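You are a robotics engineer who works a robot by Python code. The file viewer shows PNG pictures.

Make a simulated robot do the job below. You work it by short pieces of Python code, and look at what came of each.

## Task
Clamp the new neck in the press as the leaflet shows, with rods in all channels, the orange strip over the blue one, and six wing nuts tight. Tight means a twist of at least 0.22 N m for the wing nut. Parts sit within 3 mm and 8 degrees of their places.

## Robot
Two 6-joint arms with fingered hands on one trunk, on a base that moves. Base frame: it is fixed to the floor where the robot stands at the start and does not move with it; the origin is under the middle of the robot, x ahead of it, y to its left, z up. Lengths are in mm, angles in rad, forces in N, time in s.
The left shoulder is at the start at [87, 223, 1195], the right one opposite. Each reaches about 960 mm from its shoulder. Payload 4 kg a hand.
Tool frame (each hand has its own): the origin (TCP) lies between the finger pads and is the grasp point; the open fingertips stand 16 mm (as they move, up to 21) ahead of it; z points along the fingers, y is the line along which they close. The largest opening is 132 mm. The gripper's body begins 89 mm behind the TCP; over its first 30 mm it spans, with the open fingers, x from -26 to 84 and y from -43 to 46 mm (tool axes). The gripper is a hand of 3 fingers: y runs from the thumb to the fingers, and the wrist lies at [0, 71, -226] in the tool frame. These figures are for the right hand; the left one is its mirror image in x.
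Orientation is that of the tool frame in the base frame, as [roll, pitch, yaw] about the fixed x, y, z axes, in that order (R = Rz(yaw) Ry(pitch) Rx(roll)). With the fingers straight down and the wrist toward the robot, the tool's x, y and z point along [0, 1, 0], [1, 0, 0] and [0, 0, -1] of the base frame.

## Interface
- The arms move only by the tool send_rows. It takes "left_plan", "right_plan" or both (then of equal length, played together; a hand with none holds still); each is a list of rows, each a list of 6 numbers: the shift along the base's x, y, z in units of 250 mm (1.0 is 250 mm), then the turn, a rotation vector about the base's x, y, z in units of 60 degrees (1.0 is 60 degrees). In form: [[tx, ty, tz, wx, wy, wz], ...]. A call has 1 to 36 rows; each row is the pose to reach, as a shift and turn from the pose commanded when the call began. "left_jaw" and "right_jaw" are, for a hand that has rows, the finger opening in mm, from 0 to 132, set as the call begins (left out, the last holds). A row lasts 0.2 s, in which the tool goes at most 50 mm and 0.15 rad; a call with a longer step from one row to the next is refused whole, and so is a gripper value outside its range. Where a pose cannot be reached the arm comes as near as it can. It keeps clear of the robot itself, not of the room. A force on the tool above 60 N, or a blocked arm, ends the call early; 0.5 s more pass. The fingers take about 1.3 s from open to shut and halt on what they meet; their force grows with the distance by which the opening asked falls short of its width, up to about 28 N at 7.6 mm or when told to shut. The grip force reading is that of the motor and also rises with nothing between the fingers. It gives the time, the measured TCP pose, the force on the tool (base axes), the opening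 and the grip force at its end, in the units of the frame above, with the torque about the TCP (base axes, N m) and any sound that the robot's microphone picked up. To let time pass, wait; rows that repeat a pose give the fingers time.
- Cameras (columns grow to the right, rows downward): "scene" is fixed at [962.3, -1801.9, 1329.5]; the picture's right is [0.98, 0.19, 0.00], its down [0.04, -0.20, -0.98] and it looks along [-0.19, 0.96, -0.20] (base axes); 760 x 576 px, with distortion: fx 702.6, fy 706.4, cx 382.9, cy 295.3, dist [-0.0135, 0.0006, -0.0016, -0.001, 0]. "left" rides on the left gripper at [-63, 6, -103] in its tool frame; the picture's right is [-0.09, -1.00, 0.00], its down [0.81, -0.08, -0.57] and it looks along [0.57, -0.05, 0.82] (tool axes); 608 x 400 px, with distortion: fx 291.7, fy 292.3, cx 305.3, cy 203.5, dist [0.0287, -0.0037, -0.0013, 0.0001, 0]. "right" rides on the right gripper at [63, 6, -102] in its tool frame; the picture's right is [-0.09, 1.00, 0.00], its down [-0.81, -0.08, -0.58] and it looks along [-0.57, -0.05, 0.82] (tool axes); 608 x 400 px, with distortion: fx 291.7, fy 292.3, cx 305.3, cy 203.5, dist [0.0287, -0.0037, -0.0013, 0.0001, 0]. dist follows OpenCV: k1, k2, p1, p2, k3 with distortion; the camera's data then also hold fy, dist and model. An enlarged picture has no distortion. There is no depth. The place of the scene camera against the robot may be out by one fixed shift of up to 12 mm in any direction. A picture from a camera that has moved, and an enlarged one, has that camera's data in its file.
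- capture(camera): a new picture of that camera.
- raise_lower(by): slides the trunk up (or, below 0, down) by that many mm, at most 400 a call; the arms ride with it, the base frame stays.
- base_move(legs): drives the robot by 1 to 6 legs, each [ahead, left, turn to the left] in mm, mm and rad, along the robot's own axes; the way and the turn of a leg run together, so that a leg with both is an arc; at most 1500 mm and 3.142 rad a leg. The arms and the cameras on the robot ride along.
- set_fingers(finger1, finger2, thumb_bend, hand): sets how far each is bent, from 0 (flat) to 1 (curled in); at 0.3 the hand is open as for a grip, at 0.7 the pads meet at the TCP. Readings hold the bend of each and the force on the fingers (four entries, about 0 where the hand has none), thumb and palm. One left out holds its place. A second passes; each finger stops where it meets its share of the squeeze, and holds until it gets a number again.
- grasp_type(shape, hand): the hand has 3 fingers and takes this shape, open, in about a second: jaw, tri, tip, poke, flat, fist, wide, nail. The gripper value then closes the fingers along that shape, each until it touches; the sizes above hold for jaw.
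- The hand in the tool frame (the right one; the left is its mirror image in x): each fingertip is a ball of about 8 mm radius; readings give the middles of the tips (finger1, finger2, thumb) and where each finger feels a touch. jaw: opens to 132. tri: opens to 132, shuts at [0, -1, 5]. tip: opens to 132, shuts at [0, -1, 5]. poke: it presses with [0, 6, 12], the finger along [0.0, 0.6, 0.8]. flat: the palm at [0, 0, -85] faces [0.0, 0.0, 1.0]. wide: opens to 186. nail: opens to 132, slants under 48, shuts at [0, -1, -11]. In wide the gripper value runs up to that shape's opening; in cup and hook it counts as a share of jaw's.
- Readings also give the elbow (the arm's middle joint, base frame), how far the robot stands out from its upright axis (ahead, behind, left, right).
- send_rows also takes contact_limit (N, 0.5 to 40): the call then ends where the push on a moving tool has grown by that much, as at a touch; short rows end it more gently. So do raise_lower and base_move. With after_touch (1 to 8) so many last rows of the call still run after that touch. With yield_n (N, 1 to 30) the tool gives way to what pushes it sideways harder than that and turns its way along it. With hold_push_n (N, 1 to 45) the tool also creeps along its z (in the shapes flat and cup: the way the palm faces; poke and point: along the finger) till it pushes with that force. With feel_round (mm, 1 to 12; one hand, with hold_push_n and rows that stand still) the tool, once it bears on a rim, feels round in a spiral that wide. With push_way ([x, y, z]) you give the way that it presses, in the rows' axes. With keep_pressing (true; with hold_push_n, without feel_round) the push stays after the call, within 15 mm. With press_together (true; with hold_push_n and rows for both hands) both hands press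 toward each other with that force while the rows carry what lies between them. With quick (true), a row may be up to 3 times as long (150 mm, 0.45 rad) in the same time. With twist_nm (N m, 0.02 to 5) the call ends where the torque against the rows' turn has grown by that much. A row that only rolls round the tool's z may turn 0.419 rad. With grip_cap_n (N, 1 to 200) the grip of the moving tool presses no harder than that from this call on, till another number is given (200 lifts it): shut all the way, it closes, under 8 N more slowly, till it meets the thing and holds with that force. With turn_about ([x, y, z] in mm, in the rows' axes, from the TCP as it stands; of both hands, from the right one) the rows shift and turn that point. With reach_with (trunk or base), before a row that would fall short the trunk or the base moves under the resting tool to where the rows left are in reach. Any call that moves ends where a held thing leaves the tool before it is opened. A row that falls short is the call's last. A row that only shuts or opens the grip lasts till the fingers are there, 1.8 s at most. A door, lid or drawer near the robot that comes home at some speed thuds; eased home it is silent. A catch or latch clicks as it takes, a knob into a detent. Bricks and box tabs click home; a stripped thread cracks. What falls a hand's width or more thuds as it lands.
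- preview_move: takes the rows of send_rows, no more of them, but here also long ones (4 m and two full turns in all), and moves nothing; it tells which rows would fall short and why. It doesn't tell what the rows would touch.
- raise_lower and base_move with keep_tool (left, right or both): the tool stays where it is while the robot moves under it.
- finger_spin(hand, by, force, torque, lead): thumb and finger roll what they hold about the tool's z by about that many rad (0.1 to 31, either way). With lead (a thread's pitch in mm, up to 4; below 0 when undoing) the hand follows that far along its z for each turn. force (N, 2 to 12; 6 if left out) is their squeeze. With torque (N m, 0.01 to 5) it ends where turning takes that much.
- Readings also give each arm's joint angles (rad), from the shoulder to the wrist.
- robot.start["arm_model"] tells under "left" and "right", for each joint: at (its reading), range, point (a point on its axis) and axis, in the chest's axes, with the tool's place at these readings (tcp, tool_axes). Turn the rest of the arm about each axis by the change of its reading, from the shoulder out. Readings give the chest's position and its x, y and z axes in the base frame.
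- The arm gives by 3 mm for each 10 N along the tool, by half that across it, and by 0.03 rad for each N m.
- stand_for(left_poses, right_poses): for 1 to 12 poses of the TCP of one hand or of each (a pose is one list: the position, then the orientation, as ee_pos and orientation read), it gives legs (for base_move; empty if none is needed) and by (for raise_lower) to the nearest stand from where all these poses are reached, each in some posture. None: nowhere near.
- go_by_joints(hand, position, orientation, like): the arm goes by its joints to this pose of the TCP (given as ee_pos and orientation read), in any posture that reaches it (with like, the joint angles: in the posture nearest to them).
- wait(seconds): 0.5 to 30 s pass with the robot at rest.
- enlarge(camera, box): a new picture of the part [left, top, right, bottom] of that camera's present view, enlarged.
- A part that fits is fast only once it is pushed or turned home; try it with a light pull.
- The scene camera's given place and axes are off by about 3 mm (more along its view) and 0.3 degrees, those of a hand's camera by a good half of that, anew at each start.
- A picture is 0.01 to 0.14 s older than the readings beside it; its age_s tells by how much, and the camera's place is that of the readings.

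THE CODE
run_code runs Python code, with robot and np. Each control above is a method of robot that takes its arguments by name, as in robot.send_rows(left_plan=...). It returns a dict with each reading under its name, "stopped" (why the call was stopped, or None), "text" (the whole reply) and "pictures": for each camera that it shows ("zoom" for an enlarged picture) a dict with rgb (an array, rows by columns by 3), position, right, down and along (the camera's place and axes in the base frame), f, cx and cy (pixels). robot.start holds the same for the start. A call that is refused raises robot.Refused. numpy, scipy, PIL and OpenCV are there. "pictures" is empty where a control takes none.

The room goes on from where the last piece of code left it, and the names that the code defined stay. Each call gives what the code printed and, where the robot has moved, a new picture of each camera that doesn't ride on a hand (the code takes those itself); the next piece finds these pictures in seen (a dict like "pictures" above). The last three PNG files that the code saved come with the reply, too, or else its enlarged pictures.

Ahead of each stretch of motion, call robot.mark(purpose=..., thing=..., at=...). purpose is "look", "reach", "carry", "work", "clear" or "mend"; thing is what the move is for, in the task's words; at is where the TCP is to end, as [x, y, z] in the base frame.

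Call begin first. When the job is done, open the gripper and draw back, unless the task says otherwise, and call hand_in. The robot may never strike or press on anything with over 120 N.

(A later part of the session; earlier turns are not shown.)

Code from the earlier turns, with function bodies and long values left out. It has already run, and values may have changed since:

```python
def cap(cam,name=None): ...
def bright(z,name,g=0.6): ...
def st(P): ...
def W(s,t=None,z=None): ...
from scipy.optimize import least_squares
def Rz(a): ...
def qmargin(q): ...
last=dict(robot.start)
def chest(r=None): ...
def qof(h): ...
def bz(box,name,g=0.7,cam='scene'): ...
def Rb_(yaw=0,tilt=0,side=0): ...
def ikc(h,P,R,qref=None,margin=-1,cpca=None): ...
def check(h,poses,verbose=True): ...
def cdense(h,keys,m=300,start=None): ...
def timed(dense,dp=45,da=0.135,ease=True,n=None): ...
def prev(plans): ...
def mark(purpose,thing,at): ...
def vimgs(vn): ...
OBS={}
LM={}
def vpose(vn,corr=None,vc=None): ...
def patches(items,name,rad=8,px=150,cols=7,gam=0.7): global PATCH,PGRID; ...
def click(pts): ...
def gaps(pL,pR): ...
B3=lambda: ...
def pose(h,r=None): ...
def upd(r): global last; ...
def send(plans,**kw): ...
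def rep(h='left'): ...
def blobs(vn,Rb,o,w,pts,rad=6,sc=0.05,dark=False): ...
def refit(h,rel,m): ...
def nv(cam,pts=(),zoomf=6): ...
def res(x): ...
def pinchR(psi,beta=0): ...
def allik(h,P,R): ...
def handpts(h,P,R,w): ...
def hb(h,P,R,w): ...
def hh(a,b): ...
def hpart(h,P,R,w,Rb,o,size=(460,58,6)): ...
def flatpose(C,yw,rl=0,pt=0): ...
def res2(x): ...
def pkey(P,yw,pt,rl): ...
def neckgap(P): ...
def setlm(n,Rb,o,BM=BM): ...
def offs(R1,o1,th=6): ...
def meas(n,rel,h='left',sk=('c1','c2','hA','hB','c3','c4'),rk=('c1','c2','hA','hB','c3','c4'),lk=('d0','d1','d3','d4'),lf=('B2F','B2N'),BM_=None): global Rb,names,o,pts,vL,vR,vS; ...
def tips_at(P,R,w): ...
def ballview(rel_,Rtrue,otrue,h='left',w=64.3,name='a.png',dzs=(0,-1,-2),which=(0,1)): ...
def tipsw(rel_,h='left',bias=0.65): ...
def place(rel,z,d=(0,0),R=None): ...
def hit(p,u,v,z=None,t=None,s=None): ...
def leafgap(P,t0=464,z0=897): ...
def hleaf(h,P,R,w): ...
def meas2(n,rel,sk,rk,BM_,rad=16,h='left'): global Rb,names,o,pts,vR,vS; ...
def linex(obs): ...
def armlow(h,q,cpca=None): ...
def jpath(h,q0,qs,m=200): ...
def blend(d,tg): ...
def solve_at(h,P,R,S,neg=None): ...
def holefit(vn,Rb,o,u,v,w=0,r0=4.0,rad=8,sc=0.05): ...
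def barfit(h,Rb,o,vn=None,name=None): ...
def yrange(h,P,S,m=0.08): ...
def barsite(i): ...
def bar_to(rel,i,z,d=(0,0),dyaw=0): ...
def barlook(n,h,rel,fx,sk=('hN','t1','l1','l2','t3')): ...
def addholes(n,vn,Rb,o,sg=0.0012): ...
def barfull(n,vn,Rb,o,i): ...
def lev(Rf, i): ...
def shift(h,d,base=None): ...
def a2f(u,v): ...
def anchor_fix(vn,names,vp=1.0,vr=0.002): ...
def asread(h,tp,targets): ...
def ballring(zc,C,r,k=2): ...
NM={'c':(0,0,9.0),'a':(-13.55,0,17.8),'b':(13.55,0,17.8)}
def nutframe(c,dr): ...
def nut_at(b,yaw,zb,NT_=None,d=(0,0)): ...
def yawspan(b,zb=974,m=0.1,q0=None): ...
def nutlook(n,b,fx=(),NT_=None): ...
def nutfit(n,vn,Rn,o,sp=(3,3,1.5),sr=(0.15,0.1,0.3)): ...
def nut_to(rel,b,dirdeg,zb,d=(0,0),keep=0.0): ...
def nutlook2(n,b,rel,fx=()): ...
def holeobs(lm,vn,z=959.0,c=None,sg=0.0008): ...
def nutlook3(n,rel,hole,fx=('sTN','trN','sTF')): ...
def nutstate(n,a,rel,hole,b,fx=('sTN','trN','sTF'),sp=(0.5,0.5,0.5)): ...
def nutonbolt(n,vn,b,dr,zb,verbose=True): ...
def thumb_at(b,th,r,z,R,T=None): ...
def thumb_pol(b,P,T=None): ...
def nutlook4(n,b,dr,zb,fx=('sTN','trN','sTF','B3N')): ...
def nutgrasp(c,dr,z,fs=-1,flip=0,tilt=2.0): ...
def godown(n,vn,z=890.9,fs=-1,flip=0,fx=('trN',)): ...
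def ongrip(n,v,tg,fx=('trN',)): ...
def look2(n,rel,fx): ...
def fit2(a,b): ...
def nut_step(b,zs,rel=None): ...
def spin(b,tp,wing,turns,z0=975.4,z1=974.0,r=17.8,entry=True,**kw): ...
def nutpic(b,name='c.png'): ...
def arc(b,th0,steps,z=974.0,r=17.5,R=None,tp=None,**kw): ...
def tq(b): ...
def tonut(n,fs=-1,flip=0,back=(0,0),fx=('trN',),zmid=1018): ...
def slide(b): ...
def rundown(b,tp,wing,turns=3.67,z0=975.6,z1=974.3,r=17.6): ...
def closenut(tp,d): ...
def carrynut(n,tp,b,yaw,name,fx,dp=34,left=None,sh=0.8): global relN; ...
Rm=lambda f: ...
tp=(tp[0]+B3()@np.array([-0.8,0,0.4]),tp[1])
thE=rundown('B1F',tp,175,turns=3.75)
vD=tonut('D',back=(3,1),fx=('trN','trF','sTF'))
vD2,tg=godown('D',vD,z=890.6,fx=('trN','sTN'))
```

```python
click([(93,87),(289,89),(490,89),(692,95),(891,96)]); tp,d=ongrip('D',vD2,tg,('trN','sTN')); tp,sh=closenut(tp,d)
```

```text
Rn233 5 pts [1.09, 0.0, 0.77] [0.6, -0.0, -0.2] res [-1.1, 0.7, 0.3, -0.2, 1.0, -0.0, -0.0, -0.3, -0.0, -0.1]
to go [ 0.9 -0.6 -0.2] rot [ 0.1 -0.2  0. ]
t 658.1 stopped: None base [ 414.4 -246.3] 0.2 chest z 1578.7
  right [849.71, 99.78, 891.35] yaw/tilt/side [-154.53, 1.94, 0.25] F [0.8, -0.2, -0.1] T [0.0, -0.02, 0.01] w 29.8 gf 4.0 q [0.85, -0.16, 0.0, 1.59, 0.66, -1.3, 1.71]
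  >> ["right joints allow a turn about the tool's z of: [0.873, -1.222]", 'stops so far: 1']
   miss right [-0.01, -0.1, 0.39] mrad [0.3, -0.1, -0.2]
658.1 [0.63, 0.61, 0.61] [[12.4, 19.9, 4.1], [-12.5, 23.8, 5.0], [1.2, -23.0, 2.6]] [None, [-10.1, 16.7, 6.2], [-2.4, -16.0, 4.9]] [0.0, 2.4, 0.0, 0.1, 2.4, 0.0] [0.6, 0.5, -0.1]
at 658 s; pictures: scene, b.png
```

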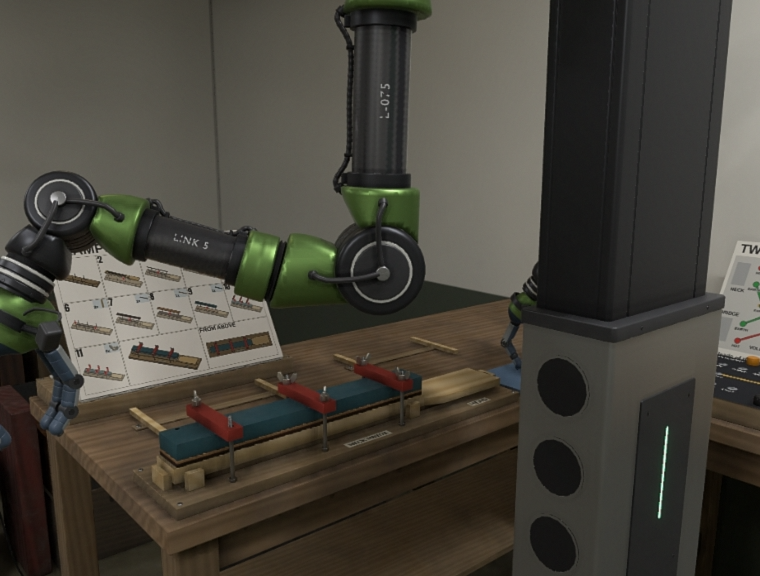

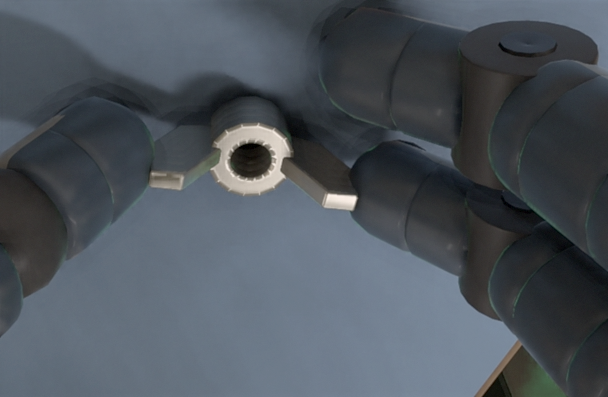

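```python
a=carrynut('D',tp,'B1N',-80,'n6a',('sHN','B2N'),sh=-0.6,dp=36)
```

```text
right: 24 rows, min margin 0.36 at 8, max dq 0.16, elbow z>= 1203, end q [-1.11, 0.36, 0.0, 1.29, 0.42, -1.13, 2.43]
  arm gap 70 at 23
[373.4, 353.1, 324.3, 293.4, 262.4, 231.6, 200.4, 168.9, 137.5, 108.5, 84.5, 58.0, 43.2, 31.9, 38.8, 61.6, 40.2, 33.7, 31.5, 44.0, 48.4, 30.4, 20.4, 20.8]
every row is in reach
t 663.8 stopped: None base [ 414.4 -246.3] 0.2 chest z 1578.8
  right [116.84, 53.32, 1004.44] yaw/tilt/side [-80.15, 1.7, 0.04] F [-0.0, -0.1, -0.7] T [0.0, -0.02, -0.04] w 29.2 gf 4.4 q [-1.11, 0.36, 0.0, 1.29, 0.42, -1.12, 2.43]
  >> ["right joints allow a turn about the tool's z of: [0.349, -1.92]", 'stops so far: 1']
   miss right [-1.24, -0.02, -0.37] mrad [2.3, 4.8, -2.5]
663.8 [0.63, 0.61, 0.61] [[11.8, 18.6, 4.3], [-12.5, 23.8, 5.0], [1.2, -23.0, 2.6]] [None, [-9.2, 17.7, 6.1], [-1.4, -16.3, 5.7]] [0.1, 2.3, 0.0, 0.1, 2.3, 0.0] [0.1, -0.1, -0.7]
at 664 s; pictures: scene, a.png, b.png, c.png
```

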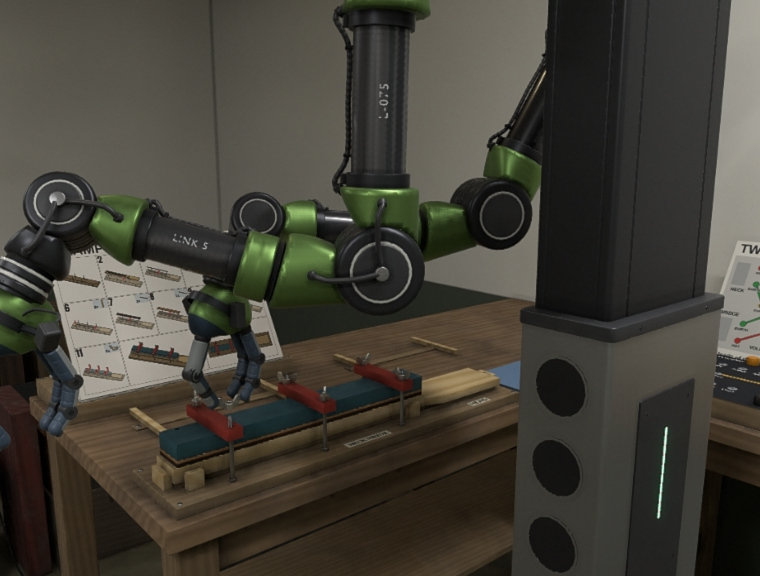

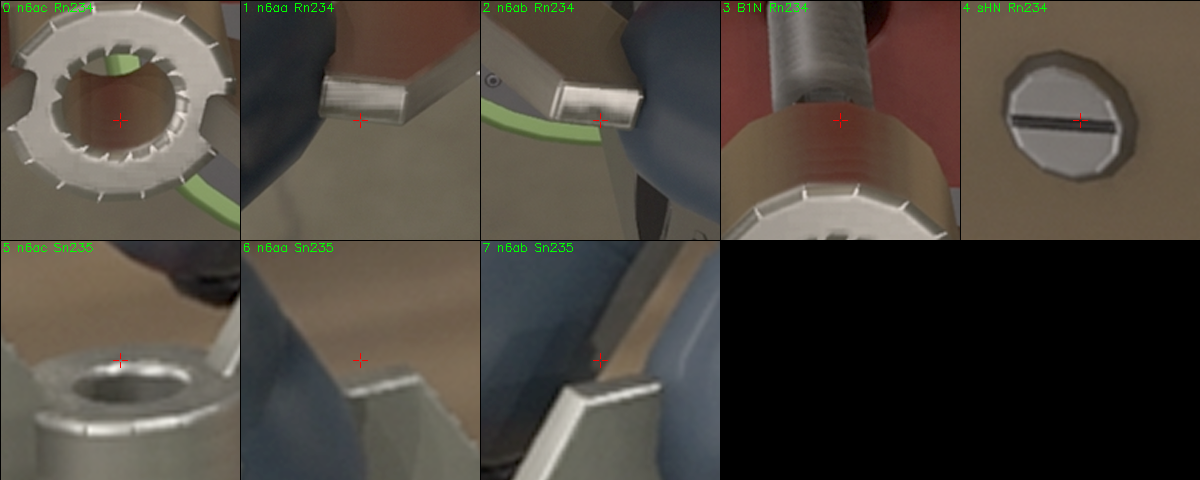

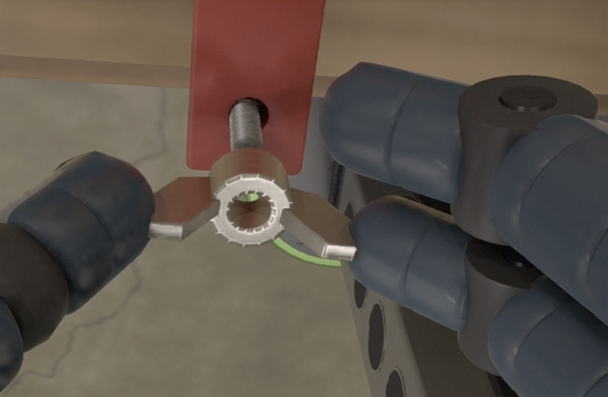

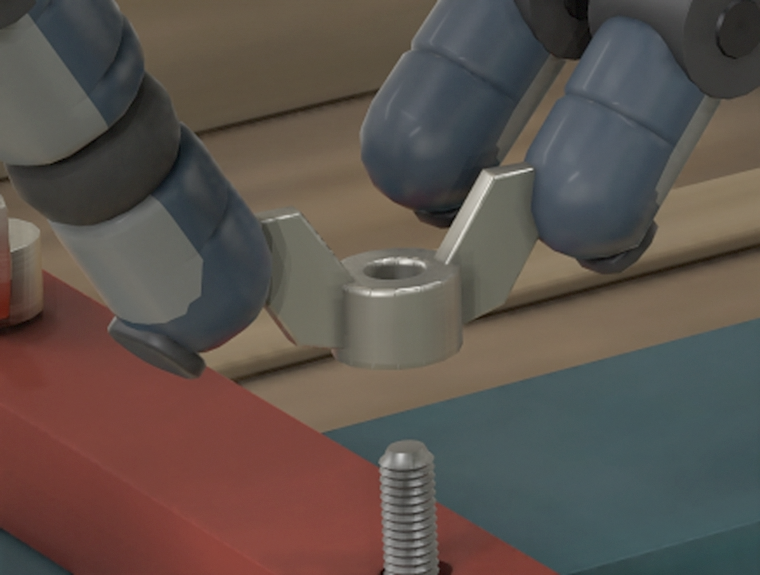

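```python
click([(119,99),(363,100),(596,106),(826,117),(1062,124),(132,385),(378,382),(615,387)]); relN=fit2(a,'B1N')
holeX,ha=holeobs('h1N',a[1],z=959.3,c=st(LM['B1N'])); LM['h1N']=holeX; print(st(holeX).round(2),ha)
off_=relN[2]-st(LM['B1N'])
if np.hypot(*off_[:2])<4 and 8<off_[2]<18:
    send({'right':nut_step('B1N',(980.5,975.4))}); rep('right'); a=look2('n6b',relN,('h1N','sHN'))
```

```text
res [0.3, 0.1, 0.1, -0.3, -0.1, 0.2, -1.0, 0.2, -0.1, -0.3, 0.5, 0.2, -0.3, 0.5, 0.3, -0.7] {'Rn234': [0.74, 0.23, 0.06]}
off bolt [-0.47, 0.65, 11.39] axis [0.006, -0.04, 0.999] dir -5.2 in tool [-4.81, -0.32, 19.39]
[120.1  45.3 959.3] [ 0.9 -2.7  3.7]
t 664.7 stopped: None base [ 414.4 -246.3] 0.2 chest z 1578.8
  right [118.08, 53.6, 995.26] yaw/tilt/side [-80.16, 1.76, -0.02] F [0.6, -0.3, -0.4] T [-0.02, 0.01, -0.03] w 29.2 gf 3.8 q [-1.11, 0.36, 0.0, 1.27, 0.42, -1.1, 2.42]
  >> ["right joints allow a turn about the tool's z of: [0.349, -1.745]", 'stops so far: 1']
   miss right [0.77, 0.92, 0.51] mrad [1.3, -0.9, -0.2]
664.7 [0.63, 0.61, 0.61] [[11.8, 18.6, 4.3], [-12.5, 23.8, 5.0], [1.2, -23.0, 2.6]] [None, [-9.4, 17.4, 5.6], [-1.9, -15.3, 4.5]] [0.1, 2.5, 0.0, 0.0, 2.4, 0.0] [0.6, 0.3, -0.4]
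at 665 s; pictures: scene, a.png, b.png, c.png
```

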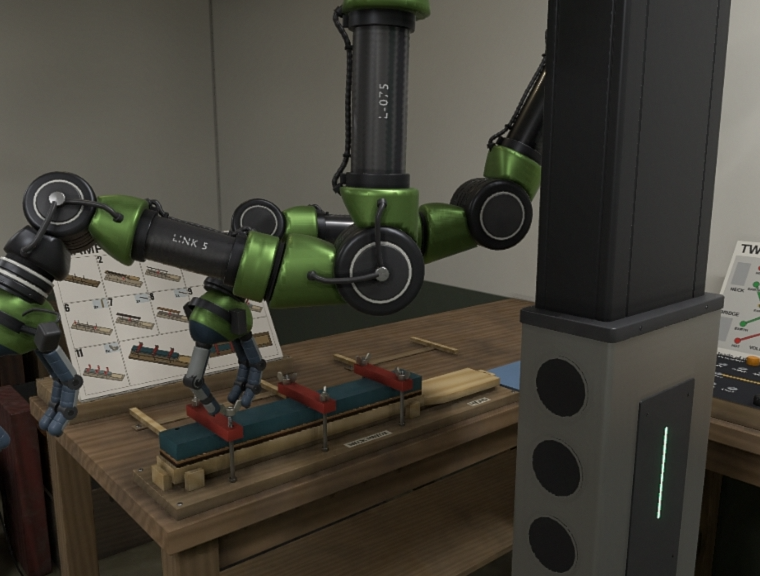

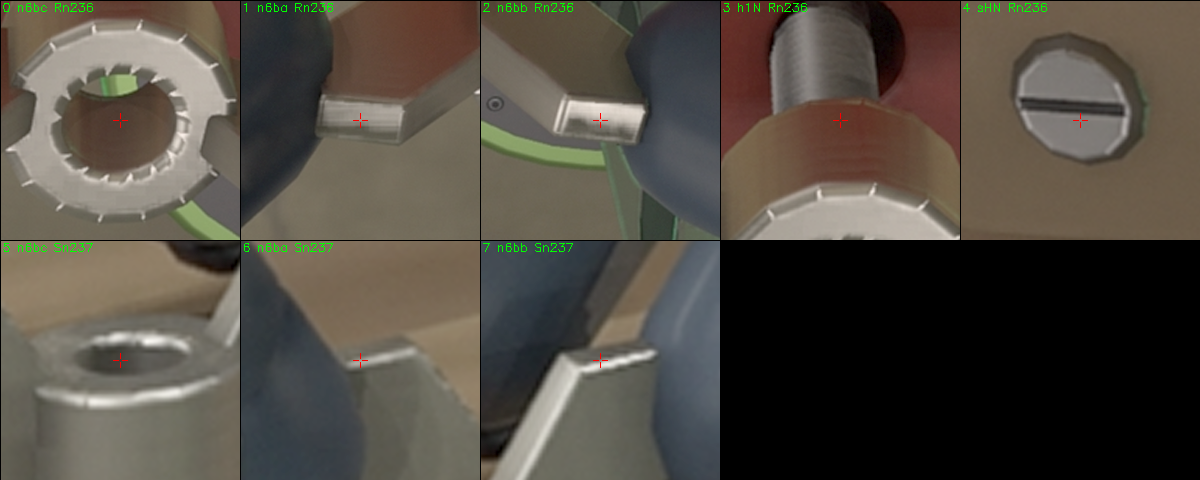

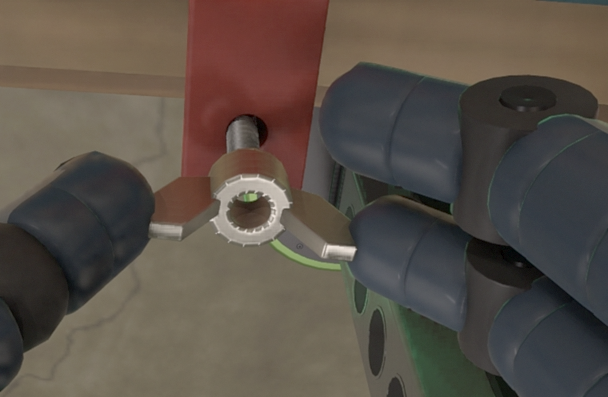

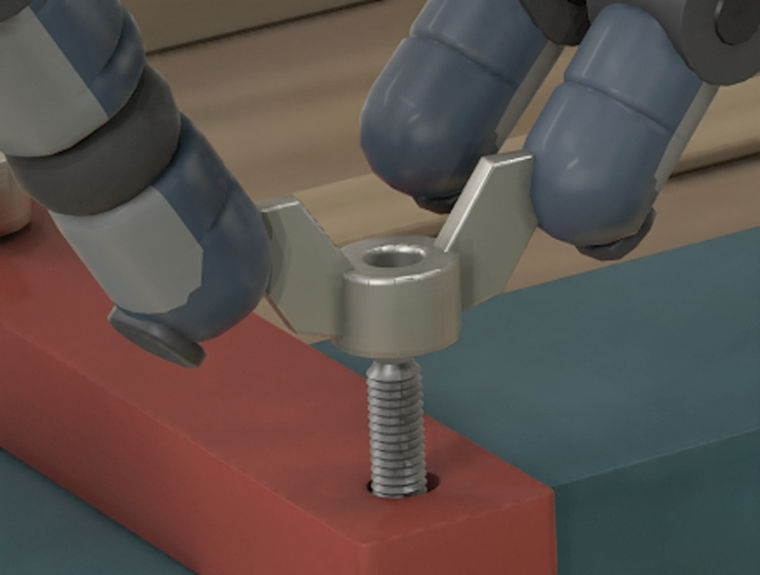

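```python
click([(119,120),(360,119),(599,119),(1072,106),(132,354),(375,353),(611,356)]); relN=fit2(a,'B1N')
tp=slide('B1N')
```

```text
res [-0.0, -0.1, 0.1, 0.2, 0.0, 0.2, -0.6, 0.1, 0.1, -0.1, 0.4, -0.2, -0.1, 0.1] {'Rn236': [0.48, 0.7, -0.09]}
off bolt [0.36, 0.32, 2.56] axis [0.012, -0.035, 0.999] dir -5.2 in tool [-4.9, -0.43, 19.53]
t 666.1 stopped: None base [ 414.4 -246.3] 0.2 chest z 1578.8
  right [118.58, 53.67, 986.04] yaw/tilt/side [-80.24, 1.69, -0.05] F [0.1, 0.1, -0.3] T [0.01, 0.02, 0.02] w 29.2 gf 3.5 q [-1.11, 0.36, 0.0, 1.24, 0.43, -1.08, 2.4]
  >> ["right joints allow a turn about the tool's z of: [0.349, -1.745]", 'stops so far: 1']
   miss right [0.87, 0.4, -0.98] mrad [0.3, 1.2, -1.4]
666.1 [0.63, 0.62, 0.61] [[11.8, 18.6, 4.3], [-11.7, 22.1, 5.3], [0.1, -22.3, 3.6]] [None, [-10.2, 15.5, 5.4], [-3.1, -16.7, 4.8]] [0.1, 2.6, 0.0, 0.1, 2.6, 0.0] [0.0, 0.1, -0.3]
at 666 s; pictures: scene, b.png, c.png
```

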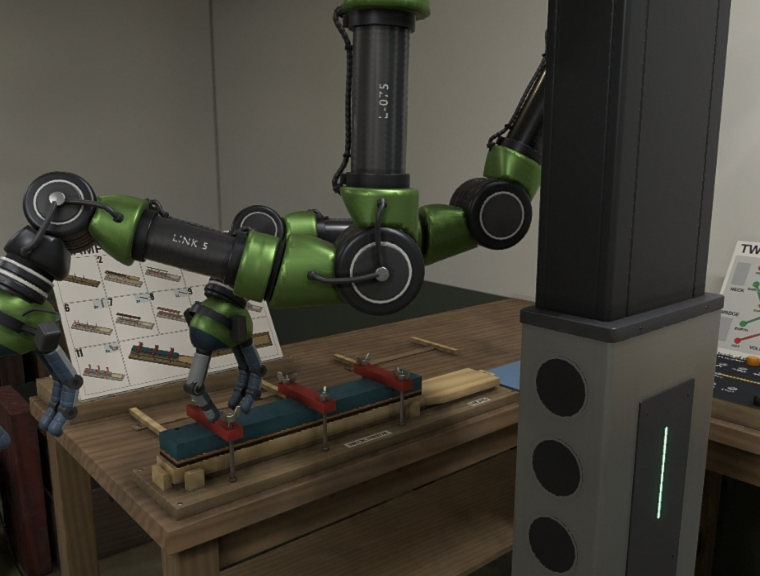

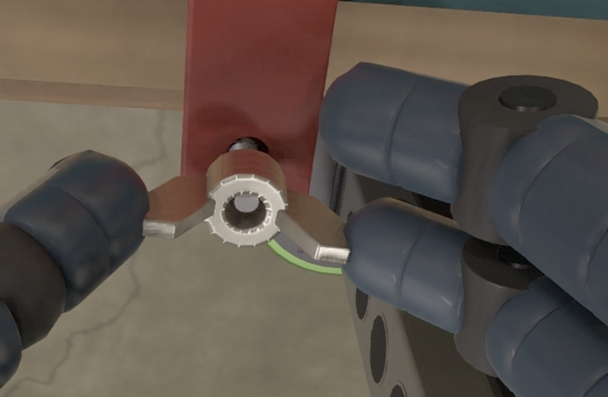

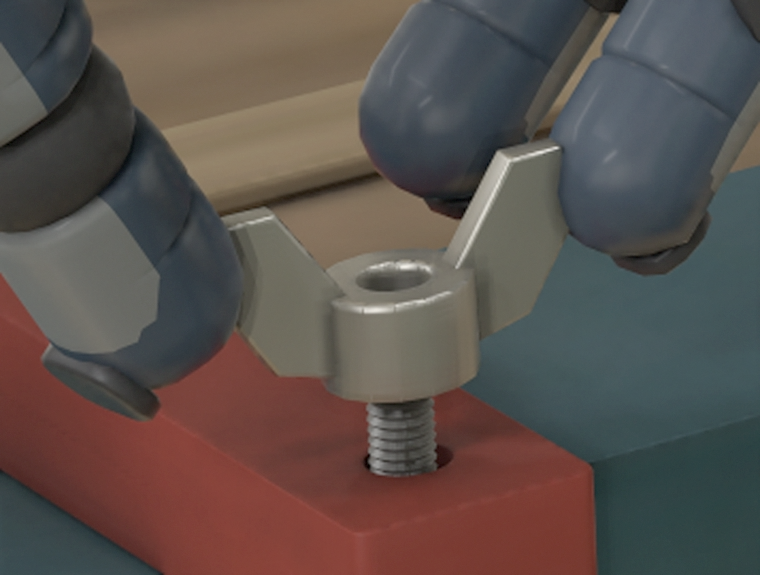

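```python
tp=(tp[0]+B3()@np.array([0.9,0.2,-0.7]),tp[1])
thE=rundown('B1N',tp,175,turns=3.75,r=17.2); print(thE,thE%360); bz([175,385,265,452],'c.png')
```

```text
t 667.5 stopped: None base [ 414.4 -246.3] 0.2 chest z 1578.8
  right [118.56, 53.68, 986.03] yaw/tilt/side [-80.25, 1.69, -0.05] F [0.1, 0.6, -0.5] T [0.01, -0.0, 0.01] w 49.7 gf 0.0 q [-1.11, 0.36, 0.0, 1.24, 0.43, -1.08, 2.4]
  >> ["right joints allow a turn about the tool's z of: [0.349, -1.745]", 'stops so far: 1']
   miss right [-0.02, 0.01, -0.0] mrad [0.1, 0.1, -0.1]
  right: 48 rows, min margin 0.58 at 0, max dq 0.05, elbow z>= 1223, end q [-1.09, 0.23, 0.0, 1.4, 0.43, -1.11, 2.41]
  arm gap 66 at 0
t 674.7 stopped: None base [ 414.4 -246.1] 0.1 chest z 1579.6
  right [164.63, 62.73, 979.69] yaw/tilt/side [-80.45, 1.85, -0.09] F [-3.8, 8.8, -0.1] T [0.1, 0.03, -0.45] w 51.7 gf 0.0 q [-1.05, 0.25, 0.0, 1.38, 0.44, -1.12, 2.37]
  >> ["right joints allow a turn about the tool's z of: [0.524, -2.094]", 'stops so far: 1']
   miss right [-1.29, -0.73, 0.63] mrad [1.2, -2.7, -3.5]
674.7 [0.55, 0.55, 0.54] [[12.0, 32.6, 5.0], [-12.2, 33.6, 4.9], [-0.1, -36.6, 3.5]] [None, None, [-4.7, -44.5, 9.1]] [0.0, 0.0, 0.1, 0.0, 9.0, 0.0] [-9.3, 2.5, -0.1]
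-1138 302
at 675 s; pictures: scene, b.png, a.png, c.png
```

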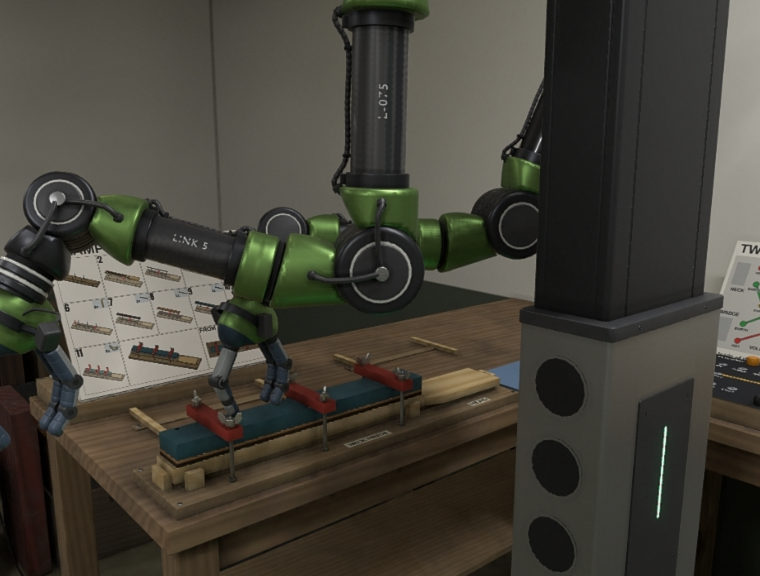

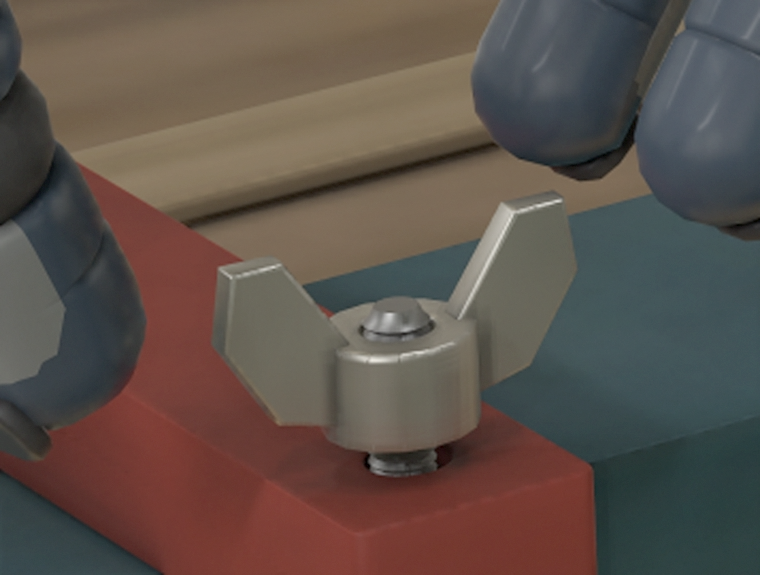

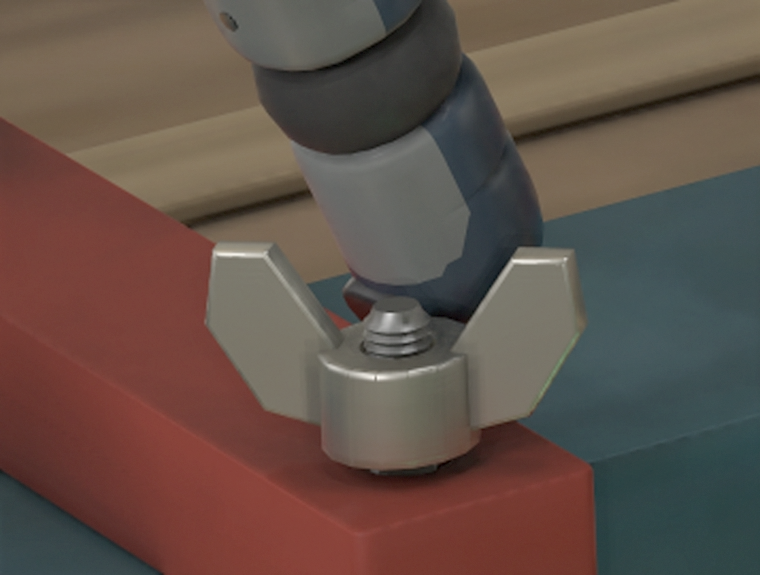

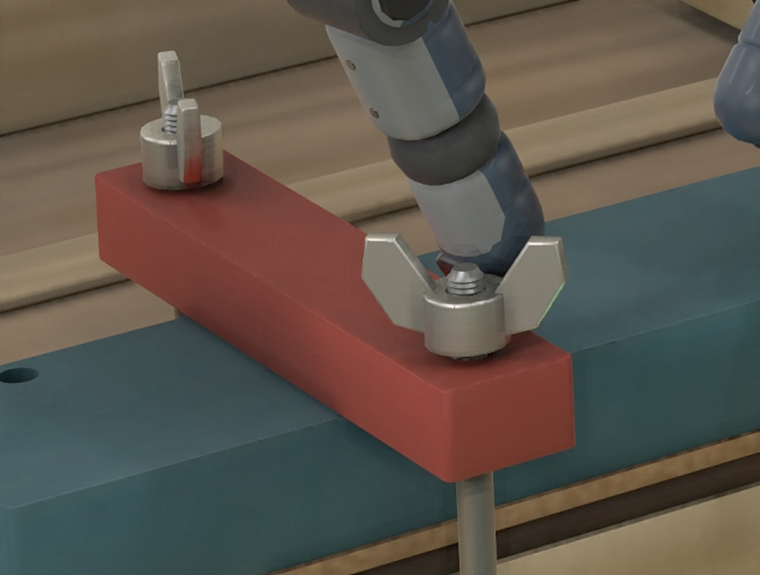

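```python
v=nv('right',[LM[k] for k in ('B1N','sHN','B2N')],zoomf=5); patches([(k,v) for k in ('B1N','sHN','B2N')],'a.png',rad=8,px=240,cols=3); bright(vimgs(v)[0],'b.png',0.7)
print(thumb_pol('B1N',pose('right'),np.array(last['right_fingertips'][2]))); tq('B1N'); print(last['right_bend'])
```

```text
(np.float64(42.5), np.float64(12.8), np.float64(975.0))
   torque about bolt from wrist sensor 0.008 from touch point 0.034 touch r 3.8 z 969.1
[0.55, 0.55, 0.54]
at 675 s; pictures: a.png, b.png
```

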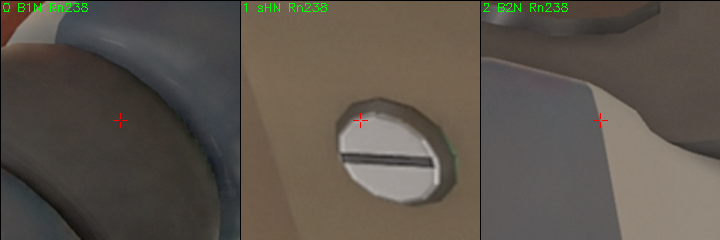

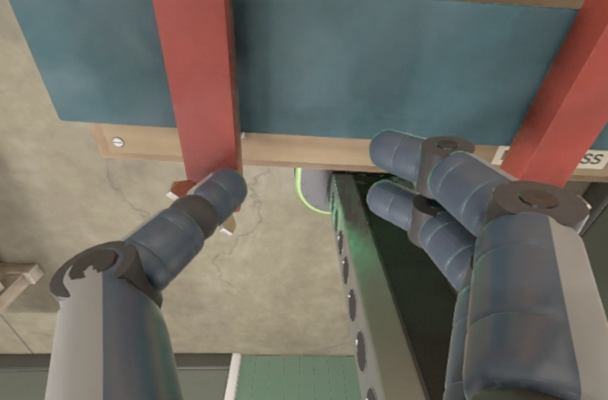

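```python
TH=np.array([0,-34.5,4.3]); Rc_=Rb_(-80.2,1.7); tp=(W(165.9,62.0,979.7),Rc_); print(thumb_pol('B1N',tp))
path=[thumb_at('B1N',40,18.8,975.6,Rc_),thumb_at('B1N',25,18.4,975.4,Rc_)]+[thumb_at('B1N',0-30*i,18.0,975.3-0.7*i/21,Rc_) for i in range(22)]
pr=asread('right',tp,path); check('right',pr); mark('work','wing nuts',pr[-1][0]); send({'right':pr},grip_cap_n=200); rep('right'); tq('B1N')
print(thumb_pol('B1N',pose('right'),np.array(last['right_fingertips'][2]))); z=nutpic('B1N','a.png'); bright(cap('right'),'b.png',0.7)
```

```text
(np.float64(32.7), np.float64(15.2), np.float64(974.4))
  right: 24 rows, min margin 0.58 at 5, max dq 0.04, elbow z>= 1223, end q [-1.04, 0.3, 0.0, 1.32, 0.45, -1.11, 2.35]
t 680.5 stopped: None base [ 414.4 -246.3] 0.1 chest z 1579.8
  right [151.36, 72.59, 980.01] yaw/tilt/side [-80.15, 1.83, 0.02] F [-1.8, 0.5, 0.6] T [0.04, 0.02, -0.06] w 50.5 gf 0.0 q [-1.04, 0.3, 0.0, 1.31, 0.46, -1.11, 2.34]
  >> ["right joints allow a turn about the tool's z of: [0.524, -2.269]", 'stops so far: 1']
   miss right [-0.47, 0.07, 0.1] mrad [-2.0, 0.1, 5.2]
680.5 [0.55, 0.55, 0.55] [[12.0, 32.6, 5.0], [-12.2, 33.6, 4.9], [-0.5, -33.7, 3.5]] [None, None, [-4.9, -27.4, 4.0]] [0.0, 0.0, 0.0, 0.0, 2.1, 0.0] [-1.5, -1.1, 0.6]
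   torque about bolt from wrist sensor -0.000 from touch point 0.030 touch r 16.3 z 975.1
(np.float64(92.7), np.float64(18.4), np.float64(975.4))
at 681 s; pictures: scene, a.png, b.png
```

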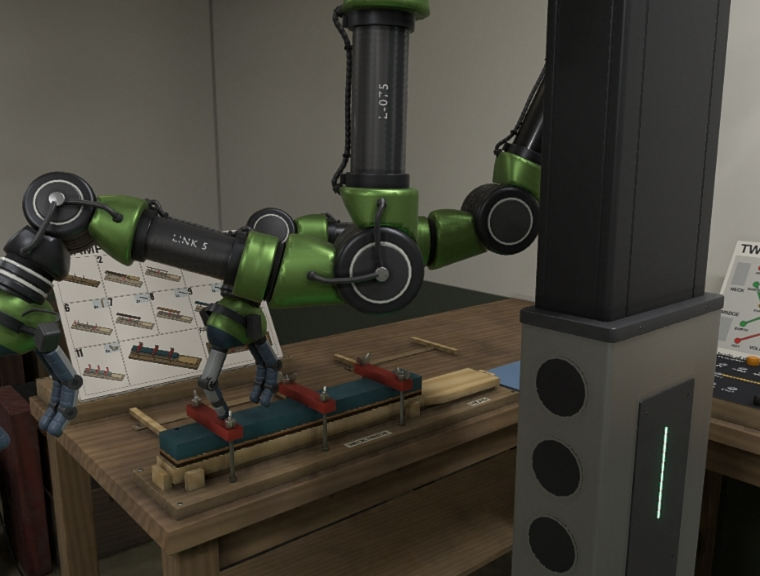

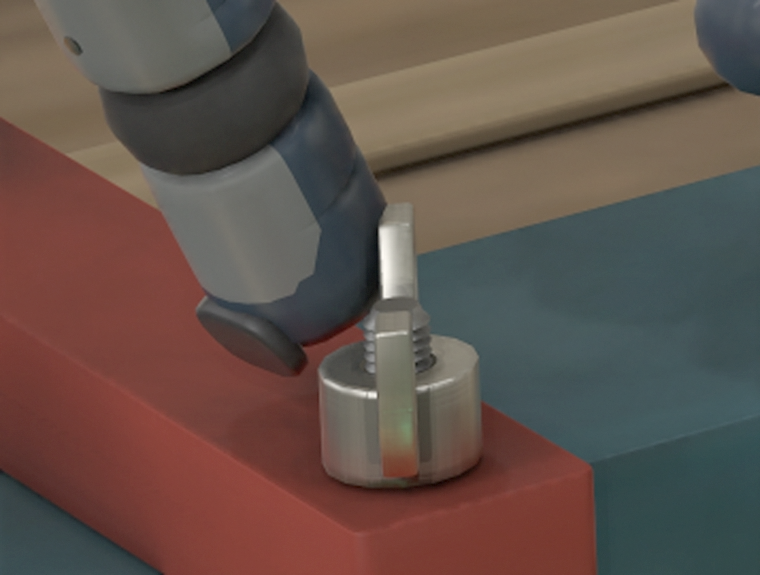

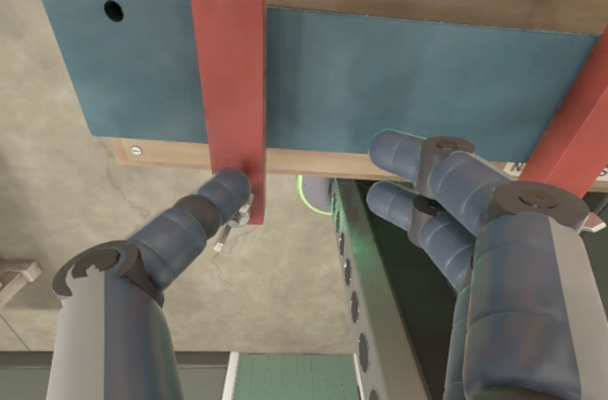

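```python
th=arc('B1N',90,[15]*18+[7.5]*18,z=974.6,r=18.0,R=Rc_,contact_limit=9); print(last['stopped']); z=nutpic('B1N','a.png'); bz([175,385,265,452],'c.png')
```

```text
right: 36 rows, min margin 0.59 at 12, max dq 0.02, elbow z>= 1223, end q [-1.04, 0.26, 0.0, 1.36, 0.46, -1.13, 2.34]
t 688.5 stopped: None base [ 414.5 -246.3] 0.1 chest z 1579.5
  right [164.78, 72.19, 981.29] yaw/tilt/side [-80.52, 1.68, -0.36] F [-0.9, 6.4, 1.1] T [0.05, 0.0, -0.24] w 45.0 gf 0.0 q [-1.03, 0.26, 0.0, 1.37, 0.45, -1.13, 2.35]
  >> ["right joints allow a turn about the tool's z of: [0.524, -2.269]", 'stops so far: 1']
   miss right [0.7, 4.87, 1.28] mrad [6.2, 3.6, -6.3]
688.5 [0.55, 0.55, 0.58] [[12.0, 32.6, 5.0], [-12.2, 33.6, 4.9], [-0.5, -27.4, 3.2]] [None, None, [-5.2, -35.2, 6.8]] [0.0, 0.1, 0.0, 0.0, 7.4, 0.0] [-5.6, 3.3, 1.1]
thumb at 45.9 26.9 977.3 planned end -315.0 F [-0.9  6.4  1.1] |F| 6.5
   torque about bolt from wrist sensor 0.075 from touch point 0.089 touch r 17.9 z 973.4
None
at 689 s; pictures: scene, a.png, c.png
```

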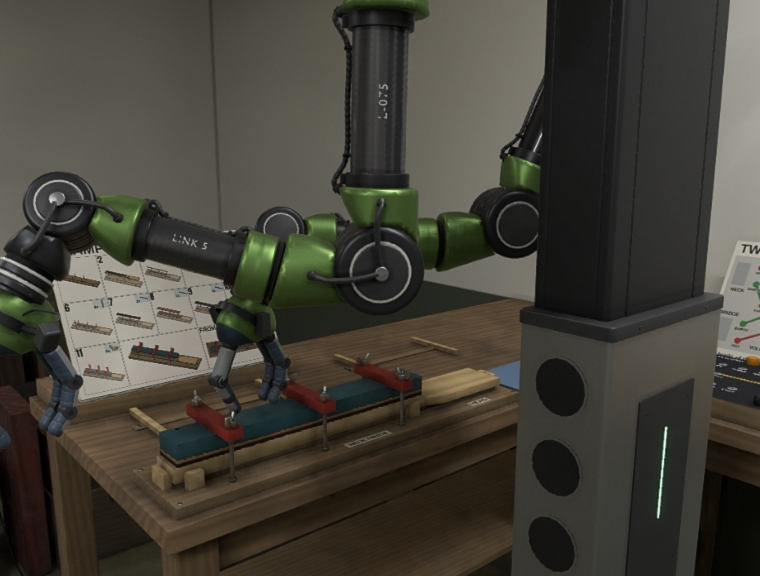

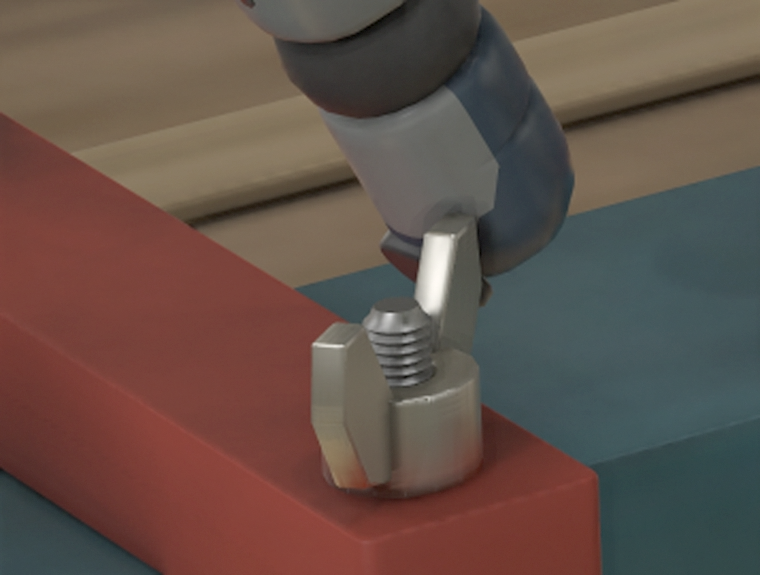

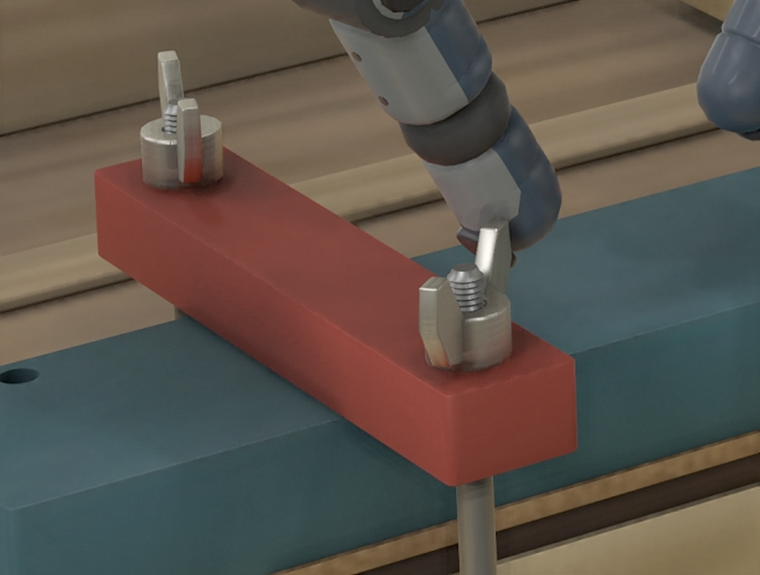

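```python
WD={'B1N':47,'B1F':75,'B2N':55,'B2F':-35,'B3N':-60,'B3F':15}; ZB={'B1N':958.6,'B1F':960,'B2N':959.4,'B2F':959.2,'B3N':958.7,'B3F':959.6}
def nutsheet(tag,bs,name='a.png'):
    its=[]
    for b in bs: setlm(tag+b,Rz(np.deg2rad(WD[b])),np.r_[st(LM[b])[:2],ZB[b]],NM)
    v=nv('scene',[LM[b] for b in bs]); 
    patches([(tag+b+k,v) for b in bs for k in 'ab'],name,rad=8,px=200,cols=6); return v
def wingfit(tag,b,v,ks='ab'):
    c,Rc=vpose(v); B=st(LM[b]); O=[(np.array(NM[k],float),*OBS[(tag+b+k,v)]) for k in ks if (tag+b+k,v) in OBS]
    def rs(x):
        R=Rz(np.deg2rad(x[0])); r=[]
        for a_,xy,sg in O:
            Y=Rc.T@(W(R@a_+[B[0]+x[2],B[1]+x[3],x[1]])-c); r+=list((Y[:2]/Y[2]-xy)*Y[2]/0.12)
        return np.r_[r,x[2:]/0.2,(x[1]-ZB[b])/1.0]
    so=least_squares(rs,[WD[b],ZB[b],0,0]); WD[b],ZB[b]=so.x[:2]; print(b,'wings %.1f base z %.2f depth %.2f'%(WD[b],ZB[b],B[2]-ZB[b]),so.fun[:-3].round(1).tolist())
vW=nutsheet('w0',list(WD))
```

```text
at 689 s; pictures: a.png
```

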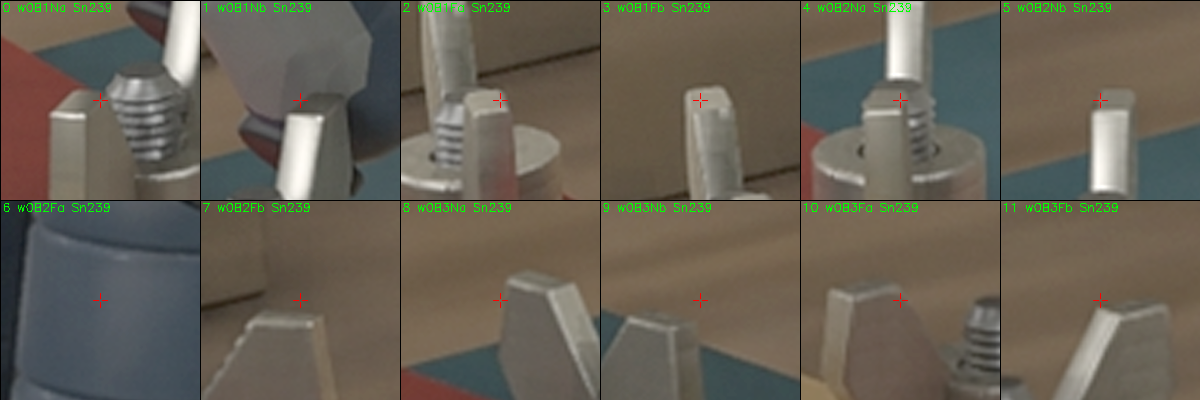

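```python
click([(78,102),(314,104),(487,100),(708,98),(888,101),(1114,99),(287,321),(540,282),(660,320),(864,290),(1135,306)])
for b in WD: wingfit('w0',b,vW)
HUB=np.array([6.0,-0.3,0]); 
def couple(b,yaw,zc,tilt=1.5):
    "pose with the hub between thumb and finger 1; zc = height of the ball centres"
    R=Rb_(yaw,tilt); c=st(LM[b]); return W(c[0],c[1],zc)-R@(HUB+[0,0,4.3]),R
def cspan(b,zc=972.3,m=0.08):
    q0=ikc('right',*couple(b,-70,zc),qof('right')); out=[]
    for sg in (1,-1):
        q=q0; y=-70
        while abs(y+70)<200:
            q2=ikc('right',*couple(b,y+2*sg,zc),q)
            if q2 is None or qmargin(q2)<m or np.abs(q2-q).max()>0.2: break
            q=q2; y+=2*sg
        out.append(y)
    return out
cp,ca=chest()
for b in WD: print(b,cspan(b),cspan(b,995),'engage yaw',round((WD[b]-80+160)%180-160))
```

```text
B1N wings 40.7 base z 958.37 depth 15.32 [0.4, 0.2, 0.4, -0.2]
B1F wings 71.5 base z 960.10 depth 13.86 [0.3, 0.3, 0.2, -0.3]
B2N wings 50.6 base z 959.40 depth 14.63 [-0.1, -0.5, -0.1, 0.5]
B2F wings -56.1 base z 959.04 depth 14.88 [-0.0, -0.0]
B3N wings -86.3 base z 958.63 depth 15.38 [-0.1, -0.4, 0.2, 0.4]
B3F wings -1.6 base z 959.76 depth 14.15 [0.4, -1.0, -0.3, 1.0]
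B1N [36, -102] [26, -102] engage yaw -39
B1F [-24, -112] [-12, -110] engage yaw -8
B2N [-12, -110] [-18, -108] engage yaw -29
B2F [-16, -120] [-22, -120] engage yaw -136
B3N [-34, -126] [-40, -126] engage yaw 14
B3F [-42, -136] [-48, -136] engage yaw -82
at 689 s; pictures: none, as the robot has not moved
```

```python
p0=st(pose('right')[0]); R0=pose('right')[1]; hv=couple('B1N',-17,991.5)
kR=[(W(p0+[1,3,5]),R0),(W(p0+[0,2,18]),R0),hv]
pr=timed(cdense('right',kR)); m,_=check('right',pr); g=gaps([],pr); print([st(x[0]).round().tolist() for x in pr])
if g>12 and m>0.03 and prev({'right':pr}):
    mark('reach','wing nuts',hv[0]); send({'right':pr},right_jaw=14,grip_cap_n=200)
    r=robot.set_fingers(finger1=0.66,finger2=0.54,thumb_bend=0.66,hand='right'); upd(r); rep('right')
    setlm('t1',Rz(np.deg2rad(WD['B1N'])),np.r_[st(LM['B1N'])[:2],ZB['B1N']],NM)
    v=nv('right',[LM[k] for k in ('B1N','t1a','t1b','B2N','B3N','B2F')],zoomf=5); patches([(k,v) for k in ('B1N','t1a','t1b','B2N','B3N','B2F')],'a.png',rad=7,px=200,cols=6); bright(vimgs(v)[0],'b.png',0.7); nutpic('B1N','c.png')
```

```text
right: 11 rows, min margin 0.35 at 10, max dq 0.12, elbow z>= 1229, end q [-1.07, 0.54, 0.0, 0.99, 0.66, -1.66, 1.38]
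  arm gap 80 at 10
[[162.0, 72.0, 999.0], [156.0, 67.0, 999.0], [151.0, 63.0, 999.0], [147.0, 60.0, 999.0], [143.0, 58.0, 998.0], [139.0, 55.0, 998.0], [136.0, 53.0, 997.0], [132.0, 51.0, 997.0], [129.0, 49.0, 996.0], [126.0, 47.0, 996.0], [125.0, 46.0, 996.0]]
every row is in reach
t 691.3 stopped: None base [ 414.4 -246.3] 0.2 chest z 1580.1
  right [125.84, 40.86, 996.18] yaw/tilt/side [-16.46, 1.68, 0.45] F [-0.5, -0.3, 0.5] T [-0.0, -0.01, 0.0] w 14.1 gf 0.1 q [-1.08, 0.53, 0.0, 1.0, 0.65, -1.67, 1.39]
  >> ["right joints allow a turn about the tool's z of: [1.396, -1.92]", 'stops so far: 1']
   miss right [0.8, -5.5, 0.38] mrad [0.7, -8.4, 9.3]
692.2 [0.66, 0.54, 0.66] [[11.9, 14.6, 4.7], [-12.5, 34.5, 4.9], [0.6, -15.5, 4.5]] None [0.0, 0.0, 0.0, 0.0, 0.0, 0.0] [0.5, -0.3, -0.4]
at 692 s; pictures: scene, a.png, b.png, c.png
```

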